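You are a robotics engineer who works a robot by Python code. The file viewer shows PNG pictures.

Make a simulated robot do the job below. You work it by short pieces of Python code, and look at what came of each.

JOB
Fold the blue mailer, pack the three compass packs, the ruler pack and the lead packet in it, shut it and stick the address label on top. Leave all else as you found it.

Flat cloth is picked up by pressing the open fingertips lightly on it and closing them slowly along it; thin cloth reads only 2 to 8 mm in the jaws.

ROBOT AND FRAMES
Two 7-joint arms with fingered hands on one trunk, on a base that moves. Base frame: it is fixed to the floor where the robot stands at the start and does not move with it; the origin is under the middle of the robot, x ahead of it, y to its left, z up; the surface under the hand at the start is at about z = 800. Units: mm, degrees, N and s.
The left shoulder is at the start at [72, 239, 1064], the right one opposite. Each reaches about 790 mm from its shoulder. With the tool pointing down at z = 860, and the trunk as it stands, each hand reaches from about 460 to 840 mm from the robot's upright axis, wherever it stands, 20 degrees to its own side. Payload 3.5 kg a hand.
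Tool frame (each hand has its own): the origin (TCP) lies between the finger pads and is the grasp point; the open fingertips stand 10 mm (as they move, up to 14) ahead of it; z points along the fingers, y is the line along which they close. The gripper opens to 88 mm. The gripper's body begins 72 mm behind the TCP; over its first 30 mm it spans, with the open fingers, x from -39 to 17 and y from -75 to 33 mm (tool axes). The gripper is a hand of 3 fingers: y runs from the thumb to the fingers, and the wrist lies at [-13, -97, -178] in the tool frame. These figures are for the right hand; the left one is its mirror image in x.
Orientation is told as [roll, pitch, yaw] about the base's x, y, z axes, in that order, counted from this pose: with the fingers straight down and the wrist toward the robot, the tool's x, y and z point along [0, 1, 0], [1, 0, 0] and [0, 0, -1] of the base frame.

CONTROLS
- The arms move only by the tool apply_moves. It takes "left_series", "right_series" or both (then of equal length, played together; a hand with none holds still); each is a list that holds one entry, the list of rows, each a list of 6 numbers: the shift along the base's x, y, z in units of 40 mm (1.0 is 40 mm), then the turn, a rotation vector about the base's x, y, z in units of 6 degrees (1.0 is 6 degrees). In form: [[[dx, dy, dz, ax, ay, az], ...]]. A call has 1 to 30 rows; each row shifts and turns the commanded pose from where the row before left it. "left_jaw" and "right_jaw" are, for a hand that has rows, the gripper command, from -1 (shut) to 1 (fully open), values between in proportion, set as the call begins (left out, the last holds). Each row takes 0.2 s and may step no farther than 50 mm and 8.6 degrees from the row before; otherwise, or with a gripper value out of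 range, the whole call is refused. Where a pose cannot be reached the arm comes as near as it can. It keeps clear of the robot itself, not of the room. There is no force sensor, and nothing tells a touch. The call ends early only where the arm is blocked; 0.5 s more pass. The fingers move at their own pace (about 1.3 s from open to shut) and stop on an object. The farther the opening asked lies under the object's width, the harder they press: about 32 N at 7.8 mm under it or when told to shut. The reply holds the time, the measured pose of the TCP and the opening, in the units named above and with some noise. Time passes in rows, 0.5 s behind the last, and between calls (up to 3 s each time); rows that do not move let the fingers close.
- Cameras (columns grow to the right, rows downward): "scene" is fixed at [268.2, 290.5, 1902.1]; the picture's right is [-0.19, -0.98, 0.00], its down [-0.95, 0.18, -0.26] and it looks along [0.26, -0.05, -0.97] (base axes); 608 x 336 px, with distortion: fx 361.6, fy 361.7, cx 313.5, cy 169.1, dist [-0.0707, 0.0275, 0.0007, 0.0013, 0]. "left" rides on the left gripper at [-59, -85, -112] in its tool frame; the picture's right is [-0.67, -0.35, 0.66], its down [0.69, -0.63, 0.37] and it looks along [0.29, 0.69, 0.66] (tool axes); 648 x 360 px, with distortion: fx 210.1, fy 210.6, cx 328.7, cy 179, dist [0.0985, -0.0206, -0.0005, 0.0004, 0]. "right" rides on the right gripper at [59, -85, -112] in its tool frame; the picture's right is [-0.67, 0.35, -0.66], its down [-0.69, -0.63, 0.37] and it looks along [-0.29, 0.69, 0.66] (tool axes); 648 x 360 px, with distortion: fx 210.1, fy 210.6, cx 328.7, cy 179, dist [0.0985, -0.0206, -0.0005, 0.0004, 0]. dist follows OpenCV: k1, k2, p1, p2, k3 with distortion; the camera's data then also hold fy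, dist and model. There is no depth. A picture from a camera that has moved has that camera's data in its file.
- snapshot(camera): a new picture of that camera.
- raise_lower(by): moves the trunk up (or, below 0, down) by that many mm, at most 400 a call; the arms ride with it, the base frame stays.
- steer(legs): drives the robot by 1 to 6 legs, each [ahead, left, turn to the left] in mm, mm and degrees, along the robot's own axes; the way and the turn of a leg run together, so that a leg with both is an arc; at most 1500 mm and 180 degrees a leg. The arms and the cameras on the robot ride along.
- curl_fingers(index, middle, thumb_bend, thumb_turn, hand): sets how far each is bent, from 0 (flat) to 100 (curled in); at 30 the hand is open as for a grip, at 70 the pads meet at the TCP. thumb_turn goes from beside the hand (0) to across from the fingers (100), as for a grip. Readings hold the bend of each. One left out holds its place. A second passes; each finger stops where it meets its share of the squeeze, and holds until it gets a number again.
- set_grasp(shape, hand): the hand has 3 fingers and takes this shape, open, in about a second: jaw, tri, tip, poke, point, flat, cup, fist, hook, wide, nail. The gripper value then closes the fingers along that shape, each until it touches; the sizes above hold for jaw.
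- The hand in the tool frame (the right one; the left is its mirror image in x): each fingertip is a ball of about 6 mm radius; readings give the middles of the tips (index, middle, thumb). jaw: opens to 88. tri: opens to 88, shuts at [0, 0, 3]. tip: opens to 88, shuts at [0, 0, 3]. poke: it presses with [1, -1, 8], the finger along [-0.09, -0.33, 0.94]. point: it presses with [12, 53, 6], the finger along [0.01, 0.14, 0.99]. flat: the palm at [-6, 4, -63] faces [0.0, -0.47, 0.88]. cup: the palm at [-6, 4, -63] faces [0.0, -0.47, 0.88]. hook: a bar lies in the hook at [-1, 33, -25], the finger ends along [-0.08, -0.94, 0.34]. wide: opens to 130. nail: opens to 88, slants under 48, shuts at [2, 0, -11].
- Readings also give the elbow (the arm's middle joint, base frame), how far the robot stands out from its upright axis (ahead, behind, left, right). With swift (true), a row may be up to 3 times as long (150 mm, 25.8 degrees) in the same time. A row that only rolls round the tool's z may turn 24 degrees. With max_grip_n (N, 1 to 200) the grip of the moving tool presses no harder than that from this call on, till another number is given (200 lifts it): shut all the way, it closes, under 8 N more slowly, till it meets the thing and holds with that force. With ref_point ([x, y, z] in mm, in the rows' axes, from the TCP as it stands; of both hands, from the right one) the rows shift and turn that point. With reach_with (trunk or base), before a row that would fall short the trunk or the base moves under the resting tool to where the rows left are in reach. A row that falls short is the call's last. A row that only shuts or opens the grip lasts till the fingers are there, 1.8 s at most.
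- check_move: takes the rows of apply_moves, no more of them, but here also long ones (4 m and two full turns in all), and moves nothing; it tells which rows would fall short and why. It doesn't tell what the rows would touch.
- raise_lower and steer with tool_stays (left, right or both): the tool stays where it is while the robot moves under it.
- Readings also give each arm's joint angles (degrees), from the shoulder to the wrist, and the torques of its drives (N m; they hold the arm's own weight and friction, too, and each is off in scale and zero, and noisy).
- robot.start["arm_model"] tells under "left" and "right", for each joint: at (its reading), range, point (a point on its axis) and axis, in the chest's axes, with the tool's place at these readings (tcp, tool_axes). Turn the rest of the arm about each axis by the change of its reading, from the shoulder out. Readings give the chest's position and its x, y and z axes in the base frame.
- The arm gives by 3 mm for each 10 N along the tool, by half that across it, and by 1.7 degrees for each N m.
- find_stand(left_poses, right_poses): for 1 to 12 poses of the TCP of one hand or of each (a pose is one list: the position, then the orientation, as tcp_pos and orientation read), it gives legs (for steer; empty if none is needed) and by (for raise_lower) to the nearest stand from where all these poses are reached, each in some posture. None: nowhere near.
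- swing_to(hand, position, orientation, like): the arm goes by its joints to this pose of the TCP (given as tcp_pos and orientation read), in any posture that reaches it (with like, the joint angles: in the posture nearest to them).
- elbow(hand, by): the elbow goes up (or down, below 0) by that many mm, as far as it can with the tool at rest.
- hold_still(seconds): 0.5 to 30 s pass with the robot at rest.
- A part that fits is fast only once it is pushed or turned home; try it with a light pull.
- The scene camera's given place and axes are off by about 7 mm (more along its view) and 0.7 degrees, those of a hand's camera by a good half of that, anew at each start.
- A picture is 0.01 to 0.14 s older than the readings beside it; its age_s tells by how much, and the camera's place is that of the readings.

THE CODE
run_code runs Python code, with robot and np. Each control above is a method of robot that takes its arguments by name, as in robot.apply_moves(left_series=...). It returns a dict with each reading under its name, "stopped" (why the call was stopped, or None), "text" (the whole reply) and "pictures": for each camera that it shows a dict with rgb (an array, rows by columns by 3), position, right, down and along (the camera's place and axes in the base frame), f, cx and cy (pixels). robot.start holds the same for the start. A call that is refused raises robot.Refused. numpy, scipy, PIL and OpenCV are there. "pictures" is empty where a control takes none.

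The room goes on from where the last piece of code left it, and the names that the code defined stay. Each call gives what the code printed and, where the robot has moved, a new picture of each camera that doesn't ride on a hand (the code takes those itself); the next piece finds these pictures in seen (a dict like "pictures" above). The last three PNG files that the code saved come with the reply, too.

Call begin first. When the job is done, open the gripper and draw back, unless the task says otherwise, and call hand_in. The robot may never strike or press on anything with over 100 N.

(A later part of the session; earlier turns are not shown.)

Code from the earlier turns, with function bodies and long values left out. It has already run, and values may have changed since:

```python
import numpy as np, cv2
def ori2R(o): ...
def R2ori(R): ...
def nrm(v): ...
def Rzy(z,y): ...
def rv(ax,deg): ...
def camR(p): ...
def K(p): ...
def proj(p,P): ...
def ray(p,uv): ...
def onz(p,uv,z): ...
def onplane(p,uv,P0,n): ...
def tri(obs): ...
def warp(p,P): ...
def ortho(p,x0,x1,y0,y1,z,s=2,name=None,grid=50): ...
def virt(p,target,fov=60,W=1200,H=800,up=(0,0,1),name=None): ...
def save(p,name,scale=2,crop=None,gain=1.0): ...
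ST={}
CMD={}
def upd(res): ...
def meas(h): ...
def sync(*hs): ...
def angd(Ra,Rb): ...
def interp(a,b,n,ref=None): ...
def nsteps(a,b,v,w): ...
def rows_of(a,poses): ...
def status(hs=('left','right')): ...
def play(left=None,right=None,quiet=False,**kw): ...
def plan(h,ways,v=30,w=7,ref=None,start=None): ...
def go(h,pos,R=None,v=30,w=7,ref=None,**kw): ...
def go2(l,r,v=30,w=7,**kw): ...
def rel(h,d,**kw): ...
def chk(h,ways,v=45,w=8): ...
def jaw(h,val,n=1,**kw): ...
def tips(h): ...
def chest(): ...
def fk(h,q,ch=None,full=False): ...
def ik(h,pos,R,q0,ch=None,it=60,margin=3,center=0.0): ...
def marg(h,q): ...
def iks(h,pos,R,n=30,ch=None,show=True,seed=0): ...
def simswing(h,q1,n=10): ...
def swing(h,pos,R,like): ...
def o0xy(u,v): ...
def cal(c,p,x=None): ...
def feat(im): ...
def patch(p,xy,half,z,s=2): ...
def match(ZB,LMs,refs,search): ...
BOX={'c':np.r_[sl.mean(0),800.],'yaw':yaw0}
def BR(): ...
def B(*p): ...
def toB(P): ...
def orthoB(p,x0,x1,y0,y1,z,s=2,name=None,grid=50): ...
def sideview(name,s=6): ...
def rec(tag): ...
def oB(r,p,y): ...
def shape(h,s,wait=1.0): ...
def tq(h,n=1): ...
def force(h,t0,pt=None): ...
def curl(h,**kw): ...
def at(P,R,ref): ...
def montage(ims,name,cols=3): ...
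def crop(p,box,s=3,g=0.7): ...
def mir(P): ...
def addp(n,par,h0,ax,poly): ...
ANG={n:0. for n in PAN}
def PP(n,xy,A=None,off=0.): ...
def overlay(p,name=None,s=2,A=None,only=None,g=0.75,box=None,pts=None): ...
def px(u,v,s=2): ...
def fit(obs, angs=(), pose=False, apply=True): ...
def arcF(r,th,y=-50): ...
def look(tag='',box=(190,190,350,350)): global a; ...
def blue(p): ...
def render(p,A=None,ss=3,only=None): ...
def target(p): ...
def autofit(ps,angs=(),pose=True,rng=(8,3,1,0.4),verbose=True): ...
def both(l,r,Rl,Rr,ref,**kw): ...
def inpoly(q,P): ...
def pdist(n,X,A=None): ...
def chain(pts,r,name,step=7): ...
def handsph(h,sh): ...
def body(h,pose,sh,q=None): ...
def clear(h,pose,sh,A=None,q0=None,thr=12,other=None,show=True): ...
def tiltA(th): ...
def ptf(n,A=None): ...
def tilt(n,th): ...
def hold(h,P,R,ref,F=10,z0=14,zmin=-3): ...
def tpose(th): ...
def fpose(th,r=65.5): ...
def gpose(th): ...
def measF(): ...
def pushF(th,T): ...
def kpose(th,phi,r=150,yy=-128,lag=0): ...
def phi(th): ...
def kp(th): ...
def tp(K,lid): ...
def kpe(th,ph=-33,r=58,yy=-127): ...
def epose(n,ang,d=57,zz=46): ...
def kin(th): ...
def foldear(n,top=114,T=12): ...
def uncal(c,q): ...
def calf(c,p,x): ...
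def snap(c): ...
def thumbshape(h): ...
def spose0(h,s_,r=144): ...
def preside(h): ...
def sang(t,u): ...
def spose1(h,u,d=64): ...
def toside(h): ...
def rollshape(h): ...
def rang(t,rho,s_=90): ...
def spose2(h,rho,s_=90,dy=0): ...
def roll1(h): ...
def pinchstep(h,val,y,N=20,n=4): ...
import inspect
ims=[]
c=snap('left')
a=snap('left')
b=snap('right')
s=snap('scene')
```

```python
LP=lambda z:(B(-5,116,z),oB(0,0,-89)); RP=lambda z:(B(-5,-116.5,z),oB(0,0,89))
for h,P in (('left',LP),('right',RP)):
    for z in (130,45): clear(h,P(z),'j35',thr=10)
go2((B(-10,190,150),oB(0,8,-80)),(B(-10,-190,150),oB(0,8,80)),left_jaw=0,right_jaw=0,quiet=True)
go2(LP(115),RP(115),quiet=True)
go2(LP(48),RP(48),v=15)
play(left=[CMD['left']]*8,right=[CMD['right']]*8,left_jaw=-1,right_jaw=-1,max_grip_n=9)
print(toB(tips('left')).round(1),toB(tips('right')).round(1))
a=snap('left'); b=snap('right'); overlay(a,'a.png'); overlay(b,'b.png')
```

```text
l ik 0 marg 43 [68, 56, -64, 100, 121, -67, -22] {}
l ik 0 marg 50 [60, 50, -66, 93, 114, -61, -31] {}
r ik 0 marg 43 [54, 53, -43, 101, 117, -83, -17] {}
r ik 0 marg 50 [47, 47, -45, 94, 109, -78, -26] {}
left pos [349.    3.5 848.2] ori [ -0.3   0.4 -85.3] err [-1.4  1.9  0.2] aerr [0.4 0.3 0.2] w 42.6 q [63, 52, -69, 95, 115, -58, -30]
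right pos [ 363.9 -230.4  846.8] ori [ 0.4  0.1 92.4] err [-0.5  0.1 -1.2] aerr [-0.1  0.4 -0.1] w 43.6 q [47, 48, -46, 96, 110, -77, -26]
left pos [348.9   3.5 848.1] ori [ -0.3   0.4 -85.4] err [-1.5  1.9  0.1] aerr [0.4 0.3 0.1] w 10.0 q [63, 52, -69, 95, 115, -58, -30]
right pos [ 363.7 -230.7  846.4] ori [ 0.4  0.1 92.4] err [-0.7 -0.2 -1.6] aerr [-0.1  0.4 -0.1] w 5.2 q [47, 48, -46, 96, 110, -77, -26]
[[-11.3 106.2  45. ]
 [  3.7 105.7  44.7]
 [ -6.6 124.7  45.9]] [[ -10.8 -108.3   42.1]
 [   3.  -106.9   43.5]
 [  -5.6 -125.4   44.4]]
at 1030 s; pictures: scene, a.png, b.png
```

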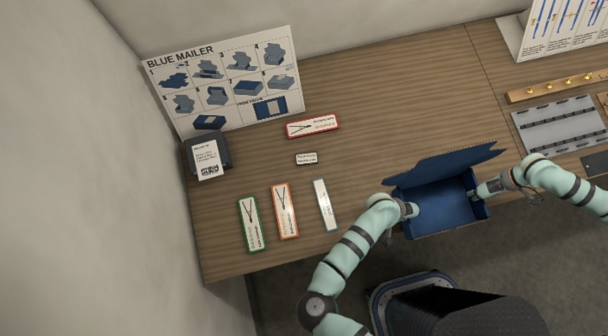

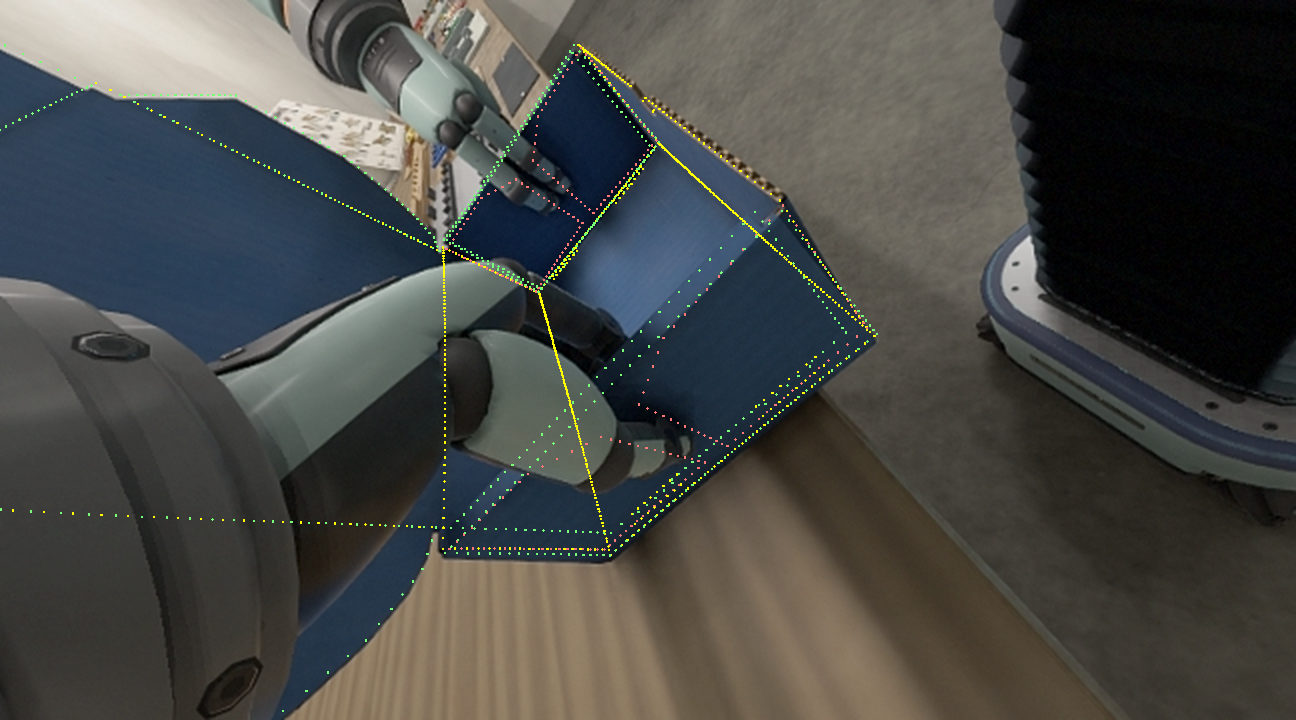

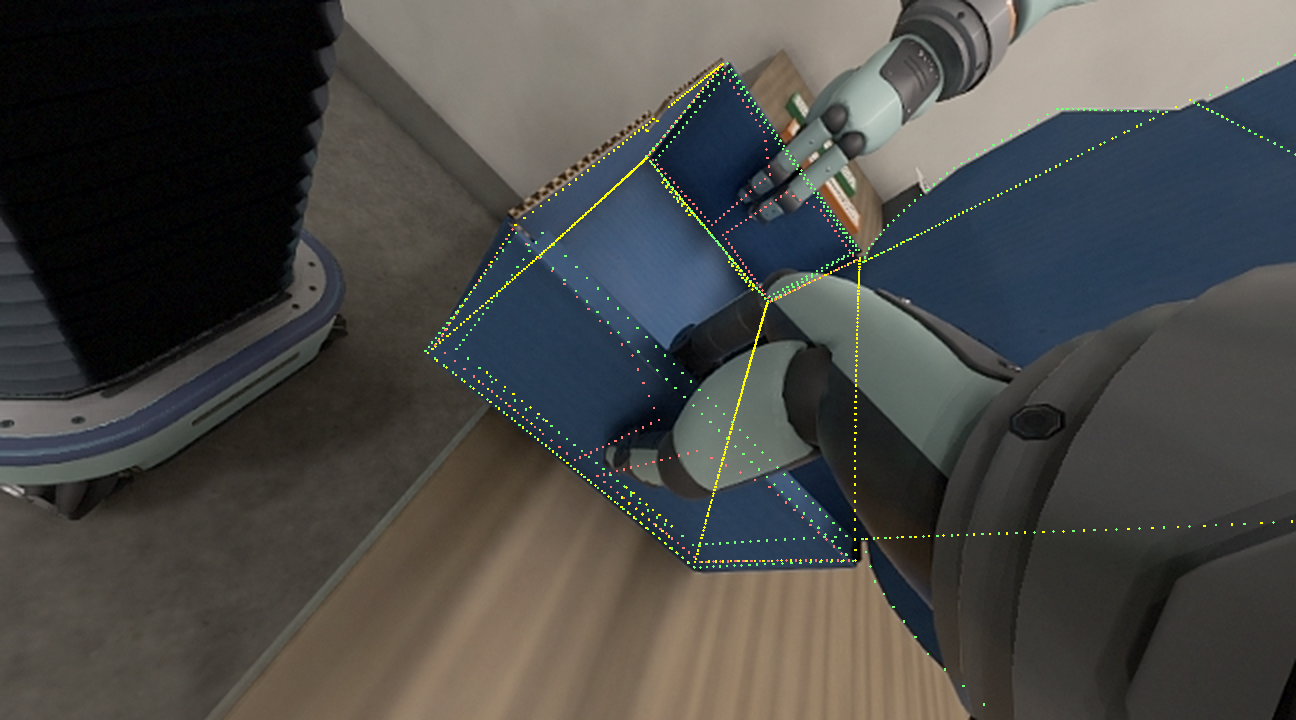

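```python
d=np.array([83.,54,0])
go2((CMD['left'][0]+d+[0,0,2],CMD['left'][1]),(CMD['right'][0]+d+[0,0,2],CMD['right'][1]),v=6)
go2((CMD['left'][0]+[0,0,-2],CMD['left'][1]),(CMD['right'][0]+[0,0,-2],CMD['right'][1]),v=2,quiet=True)
BOX['c']=BOX['c']+d
play(left=[CMD['left']]*5,right=[CMD['right']]*5,left_jaw=0,right_jaw=0,max_grip_n=200,quiet=True)
go2(LP(125),RP(125),quiet=True)
go2((B(-30,230,190),oB(0,15,-70)),(B(-30,-230,190),oB(0,15,70)))
a=snap('left'); b=snap('right'); s=snap('scene')
autofit([a,b,s],['F','K','lid','SL','SR','T'],rng=(2,1,0.4))
overlay(a,'a.png'); overlay(b,'b.png')
print({k:ST[k] for k in ST if 'base' in k or 'stand' in k or 'chest' in k or 'trunk' in k or 'out' in k})
```

```text
left pos [434.   57.4 850.4] ori [ -0.2   0.2 -85.5] err [0.6 1.8 0.4] aerr [0.2 0.2 0. ] w 8.6 q [66, 45, -63, 68, 130, -72, -47]
right pos [ 446.1 -175.   849.9] ori [ 0.1  0.2 92.5] err [-1.3  1.5 -0.1] aerr [-0.2  0.1  0. ] w 5.8 q [60, 33, -47, 68, 112, -81, -34]
left pos [400.7 169.4 991. ] ori [ -0.5  15.  -66.3] err [-0.9  1.5  1. ] aerr [-0.2  0.4  0.4] w 43.0 q [81, 70, -70, 88, 131, -82, -14]
right pos [ 430.1 -290.1  989.5] ori [ 0.1 14.9 73.6] err [ 0.8  1.2 -0.5] aerr [0.1 0.1 0.1] w 42.9 q [71, 58, -51, 91, 120, -94, 4]
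box [448.8 -59.5 800. ] 3.04 d [3.4 0.4 0. ] -0.42 {'F': 97.0, 'K': 86.2, 'lid': 1.4, 'SL': 90.0, 'SR': 91.2, 'T': 0.4} cost 2252->1463
{'trunk travel left (down, up)': [-251.0, 203.0], 'stands out': [580.0, 254.0, 524.0, 499.0], 'chest position': [-99.9, -131.0, 1174.9], 'chest axes': [[0.9911, 0.0686, -0.1139], [-0.0691, 0.9976, -0.0002], [0.1136, 0.0081, 0.9935]], "left joints allow a turn about the tool's z of": [50.0, -160.0], "right joints allow a turn about the tool's z of": [160.0, -60.0], 'right hand out of reach, approached as far as the arm can': 'row 2 (row 2: joint 7 at its end (1 is at the shoulder); short by 28.0 mm and 3.0 degrees)', 'left hand out of reach, approached as far as the arm can': 'row 4 (row 4: joint 1, 5 at its end (1 is at the shoulder); short by 8.0 mm and 2.0 degrees)'}
at 1039 s; pictures: scene, a.png, b.png
```

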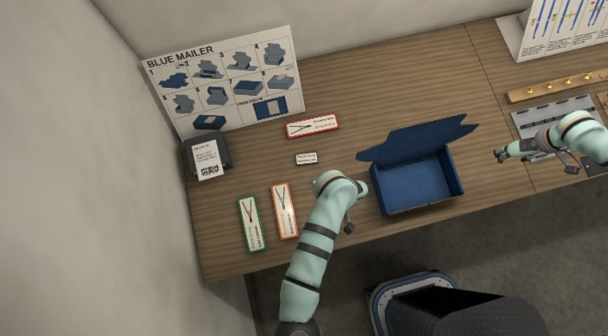

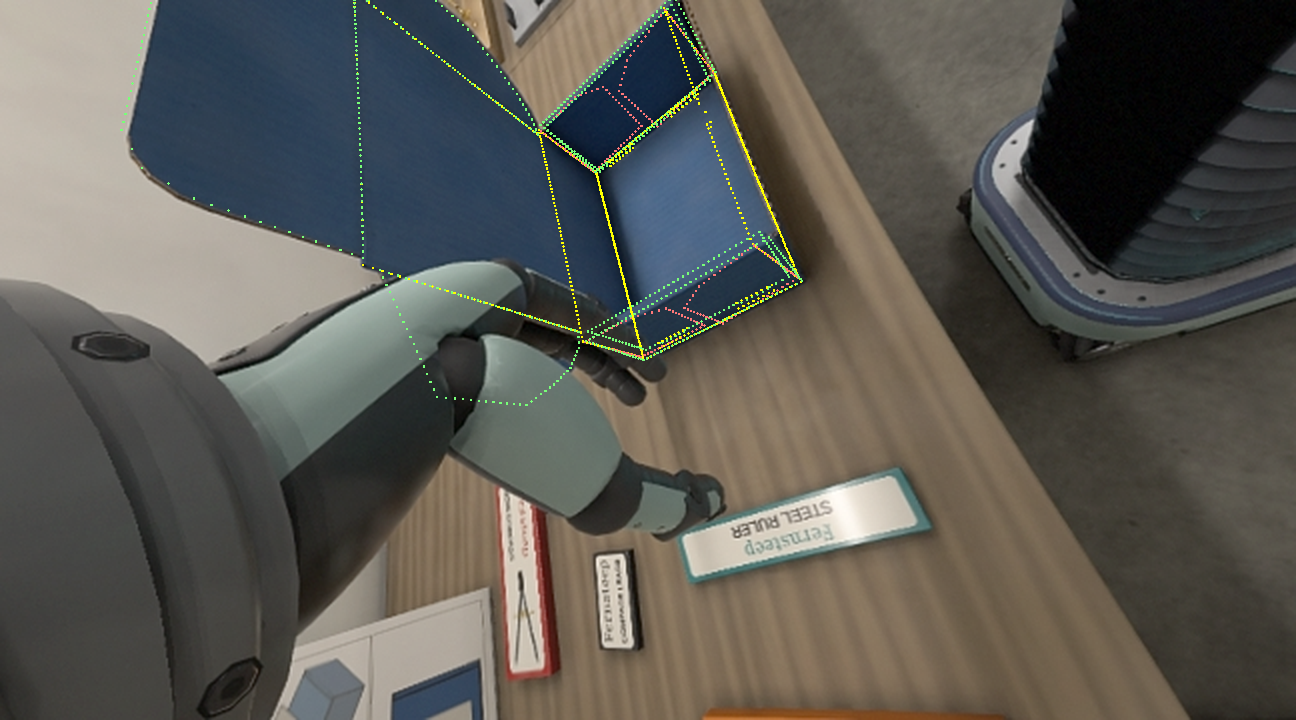

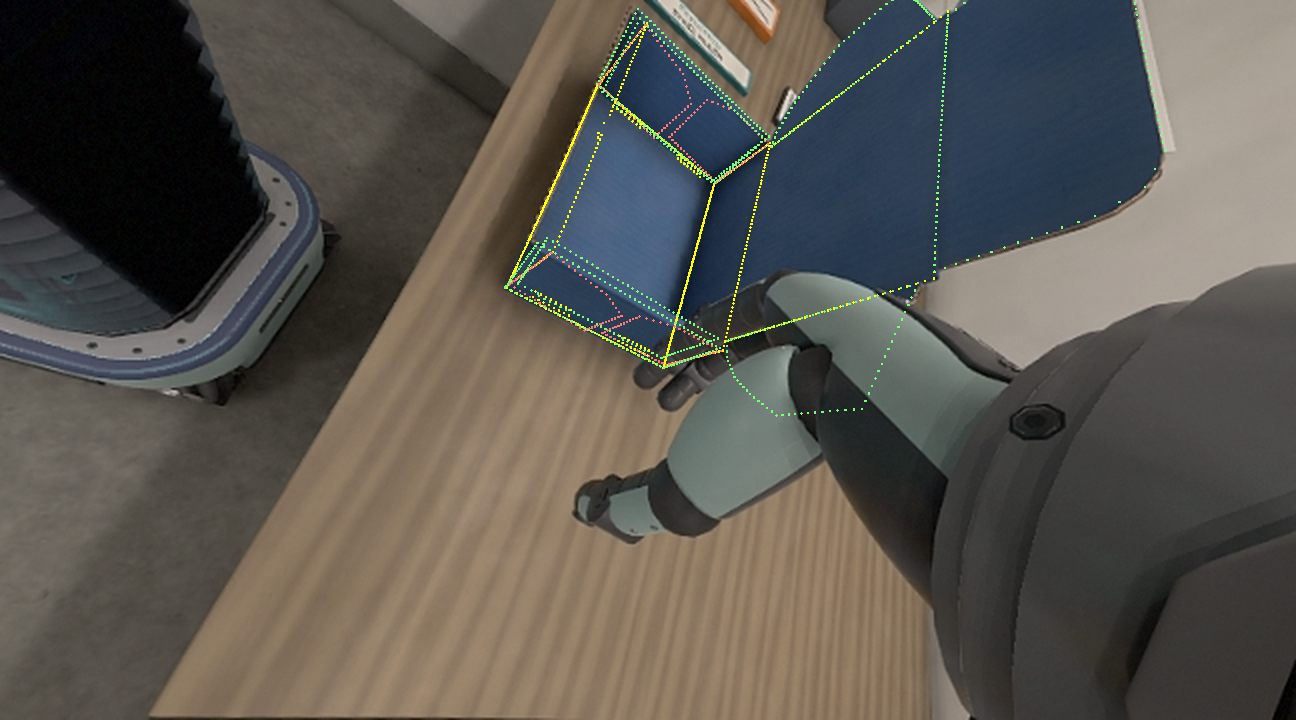

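```python
ANG['F']=88; ANG['SL']=89; ANG['SR']=90
autofit([a,b,s],['K','lid','T'],rng=(1,0.4))
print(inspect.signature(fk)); print([k for k in ST])
import dis
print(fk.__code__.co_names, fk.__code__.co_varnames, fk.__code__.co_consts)
for h in ('left','right'): print([ (j['range']) for j in robot.start['arm_model'][h]['joints']] if 'joints' in robot.start['arm_model'][h] else robot.start['arm_model'][h])
```

```text
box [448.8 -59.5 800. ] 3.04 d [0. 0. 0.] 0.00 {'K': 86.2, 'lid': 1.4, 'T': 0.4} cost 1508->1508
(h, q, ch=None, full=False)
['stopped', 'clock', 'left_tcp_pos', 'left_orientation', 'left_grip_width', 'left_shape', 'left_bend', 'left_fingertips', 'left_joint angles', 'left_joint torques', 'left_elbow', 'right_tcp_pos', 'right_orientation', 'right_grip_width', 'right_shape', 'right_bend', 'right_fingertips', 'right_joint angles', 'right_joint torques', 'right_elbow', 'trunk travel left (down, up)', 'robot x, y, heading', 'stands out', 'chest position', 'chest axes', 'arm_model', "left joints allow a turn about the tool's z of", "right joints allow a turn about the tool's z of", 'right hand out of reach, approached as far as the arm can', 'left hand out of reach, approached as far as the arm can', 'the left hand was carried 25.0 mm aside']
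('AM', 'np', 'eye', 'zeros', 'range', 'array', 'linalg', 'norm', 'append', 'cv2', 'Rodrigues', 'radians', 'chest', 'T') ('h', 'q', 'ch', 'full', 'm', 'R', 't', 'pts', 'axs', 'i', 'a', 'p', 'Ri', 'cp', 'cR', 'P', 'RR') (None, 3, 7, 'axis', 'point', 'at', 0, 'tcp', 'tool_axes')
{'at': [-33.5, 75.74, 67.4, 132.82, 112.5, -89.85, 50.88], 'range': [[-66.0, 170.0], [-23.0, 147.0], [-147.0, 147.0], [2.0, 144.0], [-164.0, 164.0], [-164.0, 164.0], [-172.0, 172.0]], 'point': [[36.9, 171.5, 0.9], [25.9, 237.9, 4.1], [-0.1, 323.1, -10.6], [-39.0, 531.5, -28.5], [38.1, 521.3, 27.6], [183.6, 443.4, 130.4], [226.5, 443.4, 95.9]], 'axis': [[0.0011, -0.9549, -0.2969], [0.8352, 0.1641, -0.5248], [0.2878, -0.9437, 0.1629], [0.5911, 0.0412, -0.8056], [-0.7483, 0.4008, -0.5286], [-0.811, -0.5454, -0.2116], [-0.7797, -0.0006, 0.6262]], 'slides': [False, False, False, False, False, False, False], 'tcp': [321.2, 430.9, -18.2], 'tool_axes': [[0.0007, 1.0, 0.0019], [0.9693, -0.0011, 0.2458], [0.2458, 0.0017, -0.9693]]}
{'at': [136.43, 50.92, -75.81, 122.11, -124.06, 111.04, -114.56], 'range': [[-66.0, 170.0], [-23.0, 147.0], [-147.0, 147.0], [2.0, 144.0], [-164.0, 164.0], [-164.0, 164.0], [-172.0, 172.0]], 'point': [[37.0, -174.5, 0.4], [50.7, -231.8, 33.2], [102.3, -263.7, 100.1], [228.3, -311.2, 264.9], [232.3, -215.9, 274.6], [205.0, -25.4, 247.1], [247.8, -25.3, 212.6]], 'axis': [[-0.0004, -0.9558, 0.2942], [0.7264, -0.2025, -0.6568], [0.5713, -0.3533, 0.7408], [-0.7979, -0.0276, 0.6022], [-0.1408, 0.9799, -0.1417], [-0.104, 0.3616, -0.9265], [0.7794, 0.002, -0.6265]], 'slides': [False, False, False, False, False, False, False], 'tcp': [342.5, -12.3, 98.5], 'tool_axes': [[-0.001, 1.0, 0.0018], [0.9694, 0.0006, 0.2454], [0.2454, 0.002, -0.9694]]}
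at 1039 s; pictures: none, as the robot has not moved
```

```python
print(ST['robot x, y, heading'], chest())
def chat(x,y,hd,dz=0):
    cp,cR=chest(); x0,y0,h0=ST['robot x, y, heading']; Rz=rv([0,0,1],hd-h0)
    return (np.array([x,y,0])+Rz@(cp-np.array([x0,y0,0]))+[0,0,dz], Rz@cR)
def test(h,poses,ch,q0=None):
    out=[]
    for nm,(p,R) in poses.items():
        q,e=ik(h,np.array(p,float),R,[60,50,-55,95,90,-65,10] if q0 is None else q0,ch=ch,center=5,it=80)
        P,RR,pts,ax=fk(h,q,ch=ch,full=True)
        out.append('%s e%.0f m%.0f el%s %s'%(nm,e,marg(h,q),pts[3].round().astype(int).tolist(),np.round(q).astype(int).tolist()))
    print('\n'.join(out))
PS={'green':((430,455,806),ori2R([0,0,-88])),'greenUp':((430,455,930),ori2R([0,0,-88])),'orange':((450,347,806),ori2R([0,0,-88])),'ruler':((445,220,805),ori2R([0,0,-86])),'lead':((600,249,805),ori2R([0,0,0])),'red':((703,215,806),ori2R([0,0,0])),'box':(B(0,0,10),oB(0,0,0)),'boxUp':(B(0,0,130),oB(0,0,0))}
for st in [(0,0,4,-50),(0,60,4,-50),(20,30,10,-50),(-30,0,4,-80)]:
    print(st); test('left',PS,chat(*st))
```

```text
[-105.5, -133.9, 4.2] (array([ -99.9, -131. , 1174.9]), array([[ 1. , -0.1,  0.1],
       [ 0.1,  1. ,  0. ],
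       [-0.1, -0. ,  1. ]]))
(0, 0, 4, -50)
green e0 m24 el[159, 500, 1019] [36, 64, -26, 66, 140, -106, -62]
greenUp e0 m9 el[155, 521, 1086] [44, 76, -28, 74, 155, -115, -48]
orange e0 m32 el[177, 489, 1014] [40, 61, -35, 80, 132, -92, -52]
ruler e0 m45 el[207, 467, 1008] [46, 56, -46, 95, 119, -76, -36]
lead e0 m62 el[262, 415, 1010] [57, 46, -53, 82, 60, -69, 65]
red e0 m32 el[330, 288, 1037] [73, 23, -54, 34, 66, -55, 39]
box e0 m30 el[284, 224, 945] [59, 7, -62, 93, 54, -118, 118]
boxUp e0 m36 el[351, 235, 1118] [92, 19, -75, 100, 87, -115, 136]
(0, 60, 4, -50)
green e0 m27 el[154, 563, 1020] [35, 65, -31, 78, 137, -96, -57]
greenUp e0 m14 el[154, 581, 1085] [44, 76, -30, 86, 150, -104, -43]
orange e0 m37 el[190, 540, 1012] [43, 59, -40, 88, 127, -85, -45]
ruler e0 m47 el[232, 503, 1002] [51, 51, -51, 97, 112, -72, -28]
lead e0 m62 el[280, 442, 1002] [60, 39, -55, 81, 57, -75, 72]
red e0 m27 el[336, 306, 1041] [77, 16, -55, 29, 63, -55, 44]
box e0 m20 el[289, 228, 966] [65, -3, -65, 79, 53, -114, 119]
boxUp e0 m31 el[343, 235, 1113] [94, 8, -74, 87, 86, -115, 134]
(20, 30, 10, -50)
green e0 m27 el[154, 531, 1014] [42, 60, -33, 72, 137, -102, -58]
greenUp e0 m13 el[153, 551, 1081] [51, 71, -34, 80, 151, -111, -44]
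orange e0 m35 el[181, 513, 1007] [46, 55, -41, 83, 129, -90, -48]
ruler e0 m49 el[216, 483, 998] [52, 48, -52, 95, 115, -76, -31]
lead e0 m59 el[268, 426, 1001] [61, 36, -56, 80, 58, -72, 67]
red e0 m24 el[331, 285, 1044] [78, 11, -56, 26, 65, -53, 38]
box e0 m20 el[285, 226, 959] [64, -3, -67, 85, 53, -115, 118]
boxUp e0 m30 el[343, 235, 1117] [95, 7, -75, 92, 87, -114, 134]
(-30, 0, 4, -80)
green e0 m22 el[160, 488, 1000] [44, 62, -27, 59, 142, -113, -58]
greenUp e0 m7 el[159, 506, 1067] [54, 72, -31, 65, 157, -122, -43]
orange e0 m29 el[174, 476, 993] [47, 59, -34, 74, 135, -98, -49]
ruler e0 m41 el[199, 455, 988] [51, 54, -45, 89, 123, -82, -34]
lead e0 m67 el[252, 401, 1000] [63, 44, -54, 75, 65, -69, 60]
red e13 m3 el[314, 217, 1044] [84, 13, -63, 5, 87, -48, 18]
box e0 m33 el[282, 225, 957] [68, 10, -64, 89, 61, -115, 118]
boxUp e0 m43 el[321, 234, 1109] [96, 20, -73, 94, 89, -112, 129]
at 1039 s; pictures: none, as the robot has not moved
```

```python
def drive(x,y,hd,stays=None):
    x0,y0,h0=ST['robot x, y, heading']; d=rv([0,0,1],-h0)@np.array([x-x0,y-y0,0])
    kw={} if stays is None else {'tool_stays':stays}
    r=robot.steer(legs=[[float(d[0]),float(d[1]),float(hd-h0)]],**kw); upd(r); sync(); print(r['stopped'],ST['robot x, y, heading'],ST['stands out']); status()
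go('left',[430,230,1000],ori2R([0,10,-60]),quiet=True)
drive(0,-10,4,'both')
r=robot.raise_lower(by=-50,tool_stays='both'); upd(r); sync(); print(r['stopped']); status()
V=[]
go('left',[470,300,960],ori2R([0,0,-45]),left_jaw=1); V.append(snap('left'))
go('left',[470,400,930],ori2R([0,0,-60])); V.append(snap('left'))
save(V[0],'a.png'); save(V[1],'b.png')
```

```text
None [-0.9, -7.3, 3.7] [486.0, 260.0, 554.0, 587.0]
left pos [ 429.9  232.3 1000.7] ori [ -0.2  10.3 -60.2] err [0. 0. 0.] aerr [0. 0. 0.] w 43.0 q [78, 79, -70, 115, 119, -68, 6]
right pos [ 429.  -290.6  988.1] ori [ 0.  15.4 73.6] err [0. 0. 0.] aerr [0. 0. 0.] w 42.9 q [50, 87, -41, 115, 127, -84, -8]
None
left pos [ 430.6  231.  1000.7] ori [  0.   10.3 -60.1] err [0. 0. 0.] aerr [0. 0. 0.] w 43.0 q [88, 85, -67, 118, 128, -74, 10]
right pos [ 428.6 -291.1  989.7] ori [-0.1 15.4 73.6] err [0. 0. 0.] aerr [0. 0. 0.] w 42.9 q [56, 95, -37, 118, 137, -88, -5]
left pos [469.8 302.4 959.2] ori [ -0.2   0.1 -45. ] err [-0.2  2.4 -0.8] aerr [-0.1  0.2  0. ] w 82.3 q [73, 92, -65, 113, 120, -53, 0]
left pos [469.  400.9 929.4] ori [  0.   -0.2 -60. ] err [-1.   0.9 -0.6] aerr [-0.2 -0.1 -0. ] w 82.5 q [62, 92, -60, 93, 148, -66, -42]
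at 1049 s; pictures: scene, a.png, b.png
```

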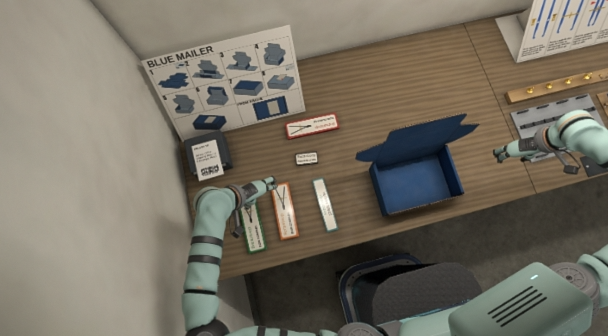

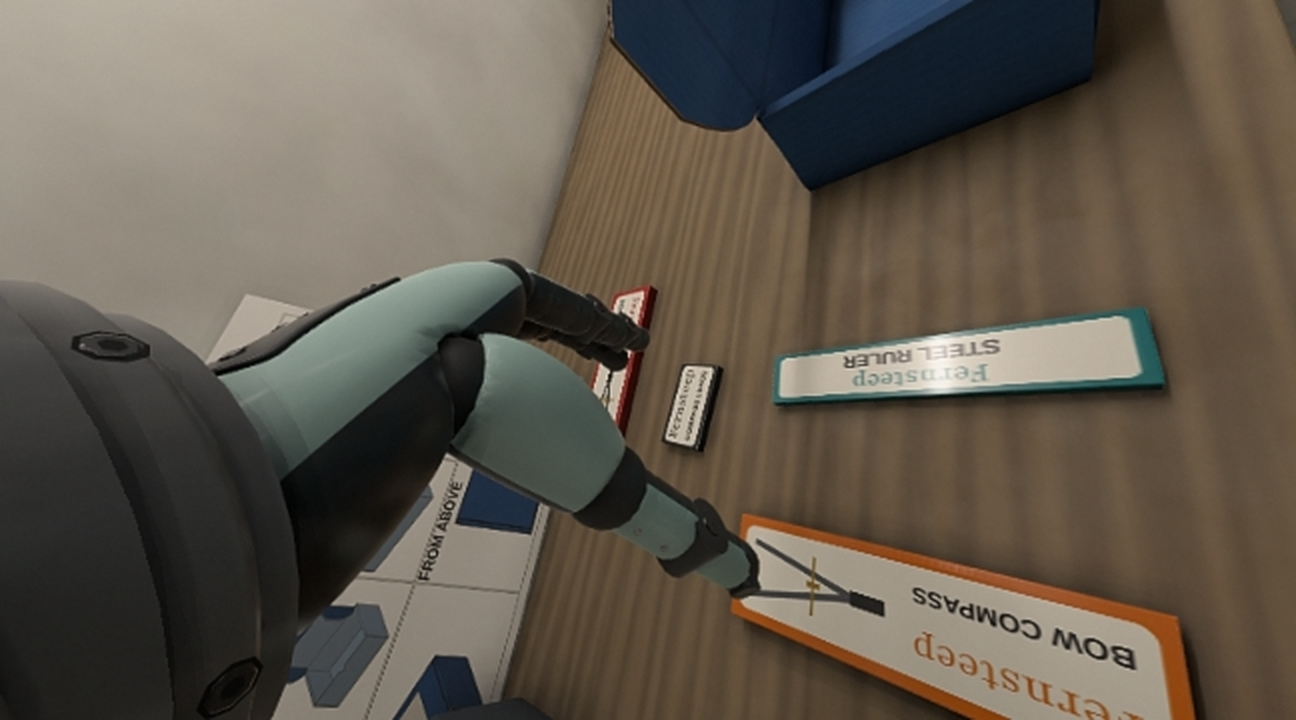

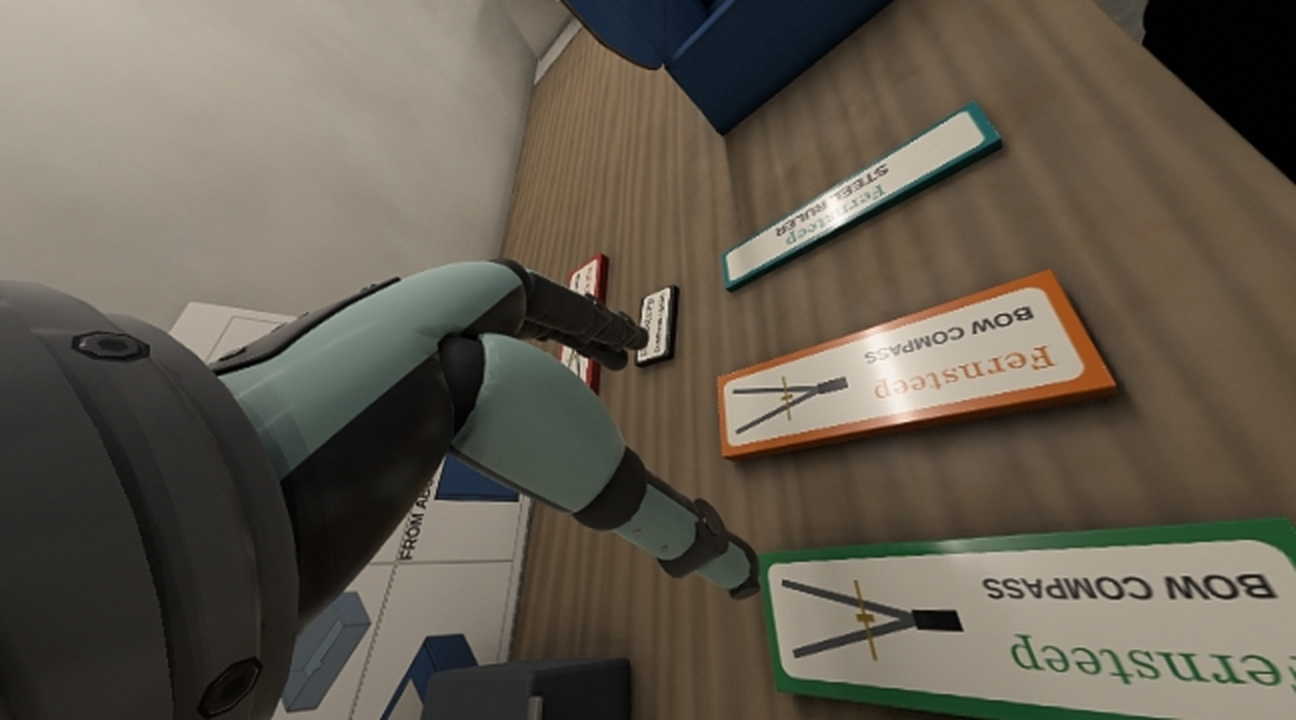

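```python
print(ST['left_elbow'],ST['stands out'])
r=robot.elbow(hand='left',by=-90); upd(r); print(r['stopped'],ST['left_elbow'],ST['left_joint angles'],ST['stands out'])
go('left',[520,420,960],ori2R([0,-12,-55])); V.append(snap('left')); print(ST['left_elbow'])
go('left',[600,300,930],ori2R([0,0,-40])); V.append(snap('left')); print(ST['left_elbow'])
save(V[2],'a.png'); save(V[3],'b.png')
```

```text
[147.7, 525.4, 1157.7] [538.0, 260.0, 584.0, 592.0]
None [146.9, 525.9, 1079.2] [36.6, 78.5, -18.6, 91.3, 134.4, -86.1, -25.7] [539.0, 260.0, 583.0, 592.0]
left pos [519.5 421.4 960.2] ori [ -0.4 -11.8 -55.2] err [-0.5  1.4  0.2] aerr [-0.1  0.4 -0.3] w 82.5 q [42, 73, -16, 76, 140, -87, -31]
[170.7, 509.4, 1065.6]
left pos [599.4 301.7 928.8] ori [ -0.1  -0.1 -39.9] err [-0.6  1.7 -1.2] aerr [-0.1 -0.   0.1] w 82.5 q [62, 60, -37, 80, 107, -78, 3]
[259.6, 453.9, 1059.2]
at 1053 s; pictures: scene, a.png, b.png
```

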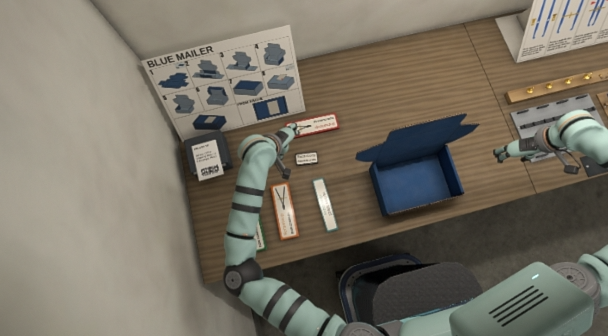

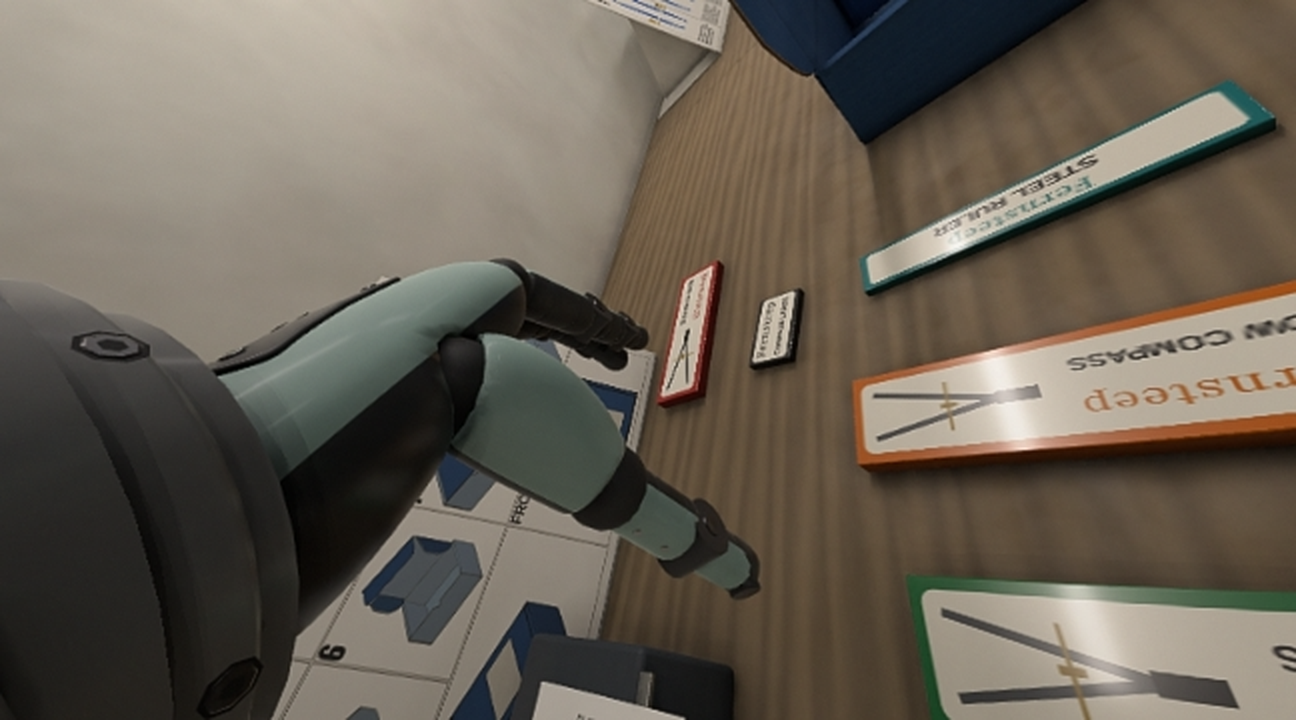

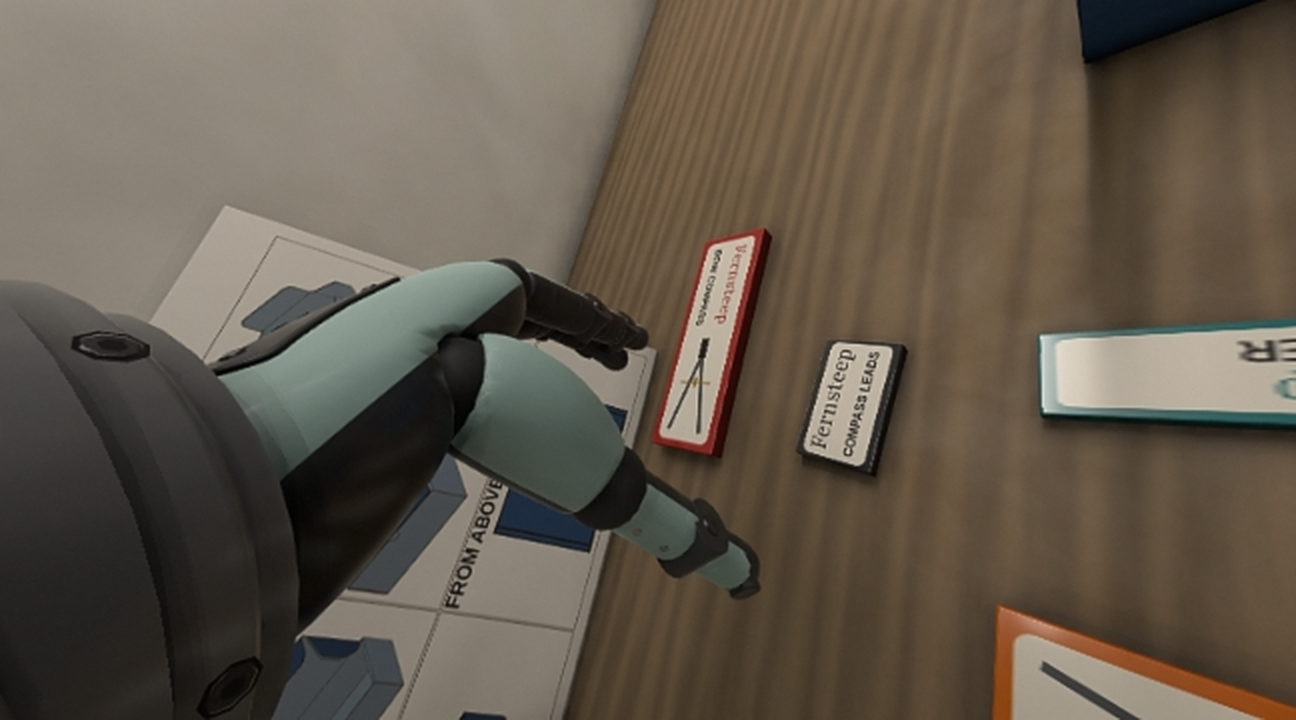

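```python
from scipy.optimize import least_squares
from PIL import Image, ImageDraw
def corners(o,z=None):
    cx,cy,yaw,L,W,H=o; R=rv([0,0,1],yaw)
    return np.array([np.array([cx,cy,800])+R@[sx*L/2,sy*W/2,H if z is None else z] for sx,sy in ((1,-1),(1,1),(-1,-1),(-1,1))])
OB={'orange':([450,347,0,170,55,15],{0:{0:(743,514),1:(731,611),2:(1177,615)},1:{0:(718,376),1:(722,455),2:(1049,270),3:(1116,384)},2:{0:(853,380),1:(858,465)},3:{0:(1000,605)}}),
'ruler':([445,220,0,167,35,7],{0:{0:(774,355),1:(774,401),2:(1143,307),3:(1166,385)},1:{0:(722,254),1:(728,286),2:(974,101),3:(1002,141)},2:{0:(860,258),1:(866,290),2:(1231,81),3:(1276,119)},3:{0:(1040,334),1:(1041,413)}}),
'red':([703,215,0,55,170,15],{3:{2:(765,229),0:(706,242),1:(654,442),3:(713,455)},2:{2:(718,261),0:(688,275),1:(658,403),3:(698,395)}}),
'lead':([600,249,0,38,70,10],{3:{2:(902,345),0:(828,341),1:(797,452),3:(869,472)},2:{2:(799,289),0:(765,298),1:(750,366),3:(790,358)}}),
'green':([430,455,0,170,55,15],{1:{0:(759,553),1:(777,691),2:(1290,518)},2:{0:(907,574)}})}
IT={}
for k,(o0,ob) in OB.items():
    def res(o):
        C=corners(o); r=[np.ravel(proj(V[v],C[i][None]))-np.array(px(*uv)) for v in ob for i,uv in ob[v].items()]
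        if k=='green': r.append((o[3:]-IT['orange'][3:])*3)
        return np.concatenate(r)
    f=least_squares(res,np.array(o0,float)); IT[k]=f.x; print(k,f.x.round(1),'rms %.2f'%np.sqrt(np.mean(f.fun**2)))
def drawit(p,name,s=2,keys=None,box=None):
    im=Image.fromarray((255*(p['rgb']/255.)**0.8).astype(np.uint8)).resize((p['rgb'].shape[1]*s,p['rgb'].shape[0]*s),Image.BICUBIC); d=ImageDraw.Draw(im)
    for k in (keys or IT):
        for z,col in ((None,(255,255,0)),(0,(0,255,255))):
            C=corners(IT[k],z)
            for i,j in ((0,1),(1,3),(3,2),(2,0)):
                X=C[i]+np.linspace(0,1,14)[:,None]*(C[j]-C[i])
                if ((X-p['position'])@np.array(p['along'])).min()<20: continue
                for u,v in (proj(p,X)+0.5)*s-0.5: d.rectangle([u-.5,v-.5,u+.5,v+.5],fill=col)
    if box: im=im.crop([b*s for b in box])
    im.save(name)
drawit(V[1],'a.png'); drawit(V[3],'b.png'); drawit(s,'c.png',4,box=(170,90,380,280))
```

```text
orange [434.6 352.    1.6 171.1  55.6  12.3] rms 0.72
ruler [431.1 225.2   4.6 169.   35.5   6.6] rms 0.78
red [696.3 215.    1.9  53.9 175.1   7.2] rms 0.91
lead [589.1 253.1  -4.   38.   69.9   5. ] rms 0.71
green [412.3 458.2   4.  171.2  55.6  12.3] rms 0.27
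at 1053 s; pictures: a.png, b.png, c.png
```

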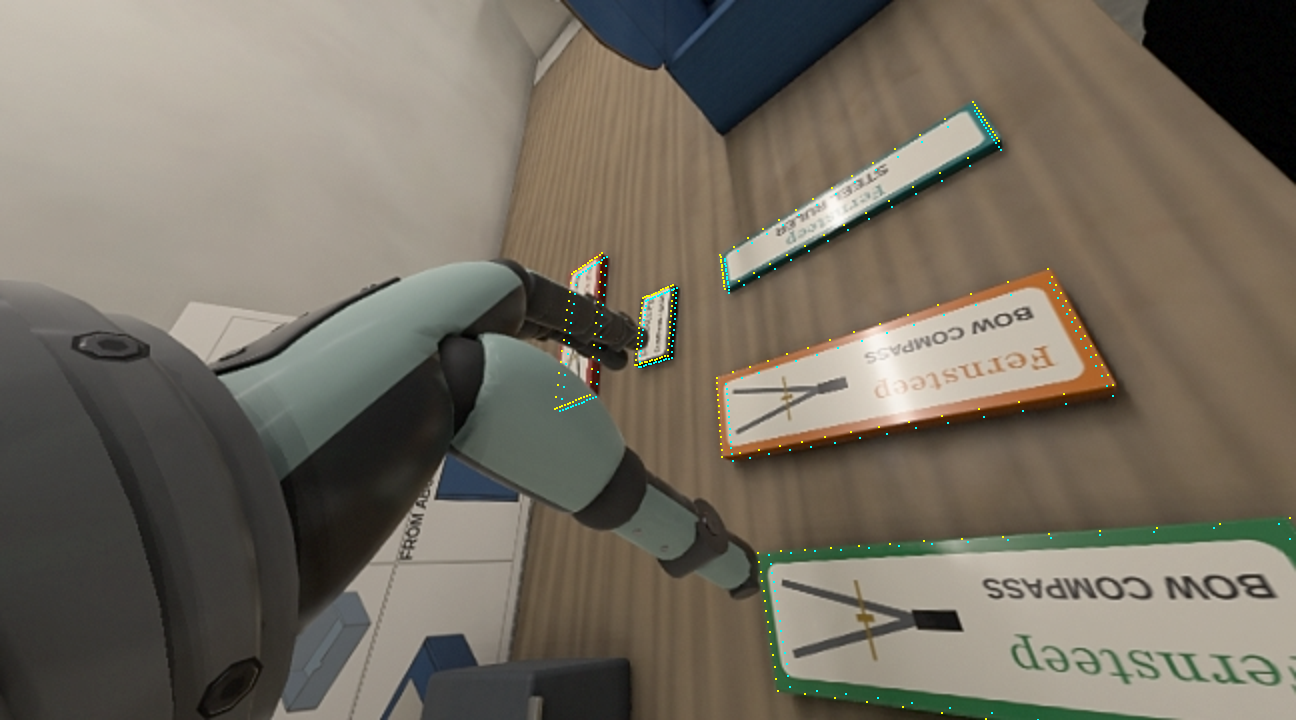

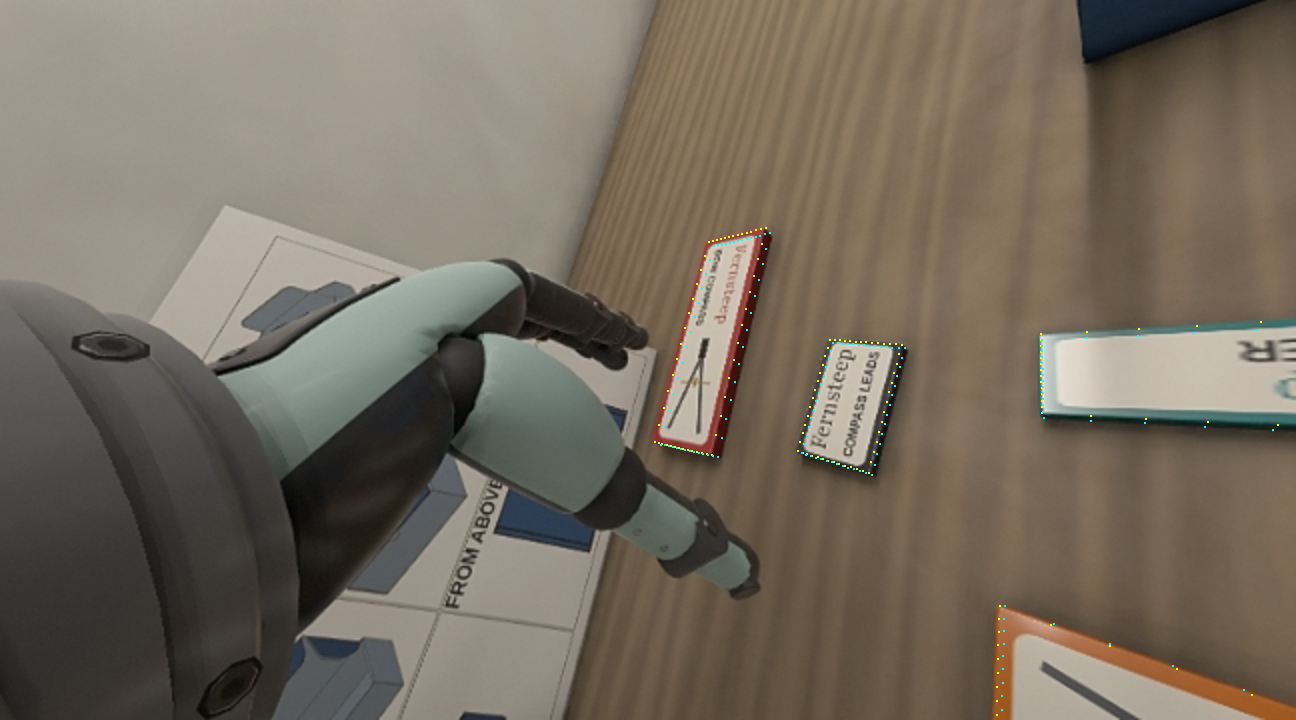

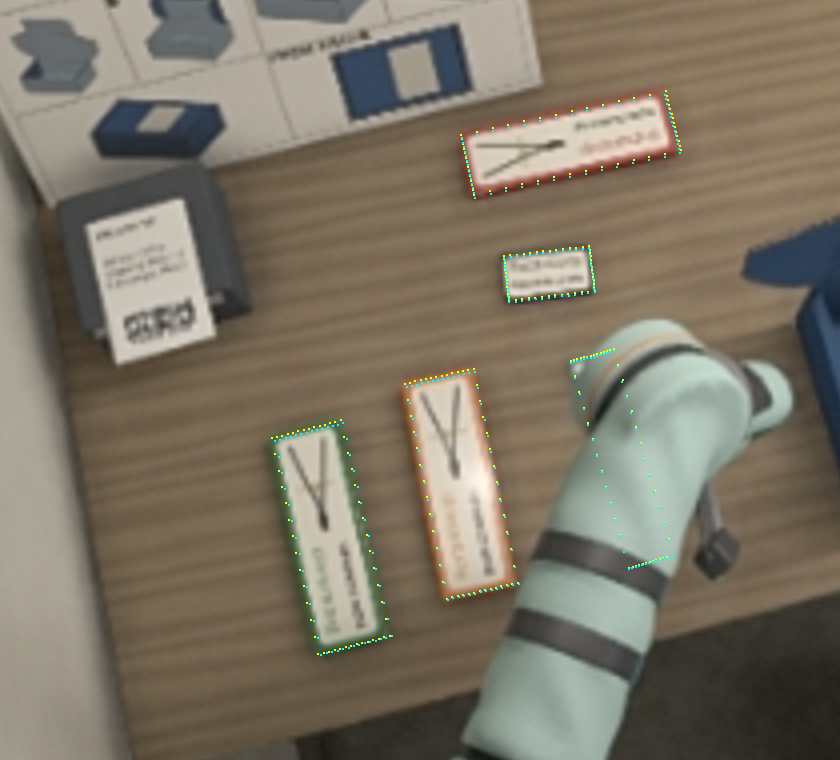

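```python
def refit(k,ob,H,LW=None):
    def res(o):
        C=corners(o); r=[np.ravel(proj(V[v],C[i][None]))-np.array(px(*uv)) for v in ob for i,uv in ob[v].items()]
        r.append([(o[5]-H)*3])
        if LW is not None: r.append((o[3:5]-LW)*1)
        return np.concatenate(r)
    f=least_squares(res,IT[k]); IT[k]=f.x; print(k,f.x.round(1),'rms %.2f'%np.sqrt(np.mean(f.fun**2)))
refit('red',OB['red'][1],12.5); refit('lead',OB['lead'][1],8)
b=snap('right'); autofit([b],[],rng=(2,1,0.4))
o=IT['red']; Rg=ori2R([0,0,o[2]])
go('left',[o[0],o[1],880],Rg,quiet=True); go('left',[o[0],o[1],845],Rg,v=15)
V.append(snap('left')); drawit(V[-1],'a.png',keys=['red','lead']); overlay(b,'b.png')
print(tips('left').round(1))
```

```text
red [691.7 218.    1.9  52.8 171.4  12.4] rms 1.02
lead [587.8 254.2  -4.   37.5  69.    7.9] rms 0.79
box [448.8 -59.5 800. ] 3.04 d [0. 0. 0.] 0.00 {} cost 235->235
left pos [690.3 219.6 844.1] ori [ 0.1 -0.1  1.7] err [-1.4  1.6 -0.9] aerr [ 0.1 -0.1 -0.2] w 82.5 q [72, 36, -51, 61, 65, -70, 56]
[[738.9 215.8 841.2]
 [739.7 230.  841.3]
 [640.8 217.9 843.2]]
at 1056 s; pictures: scene, a.png, b.png
```

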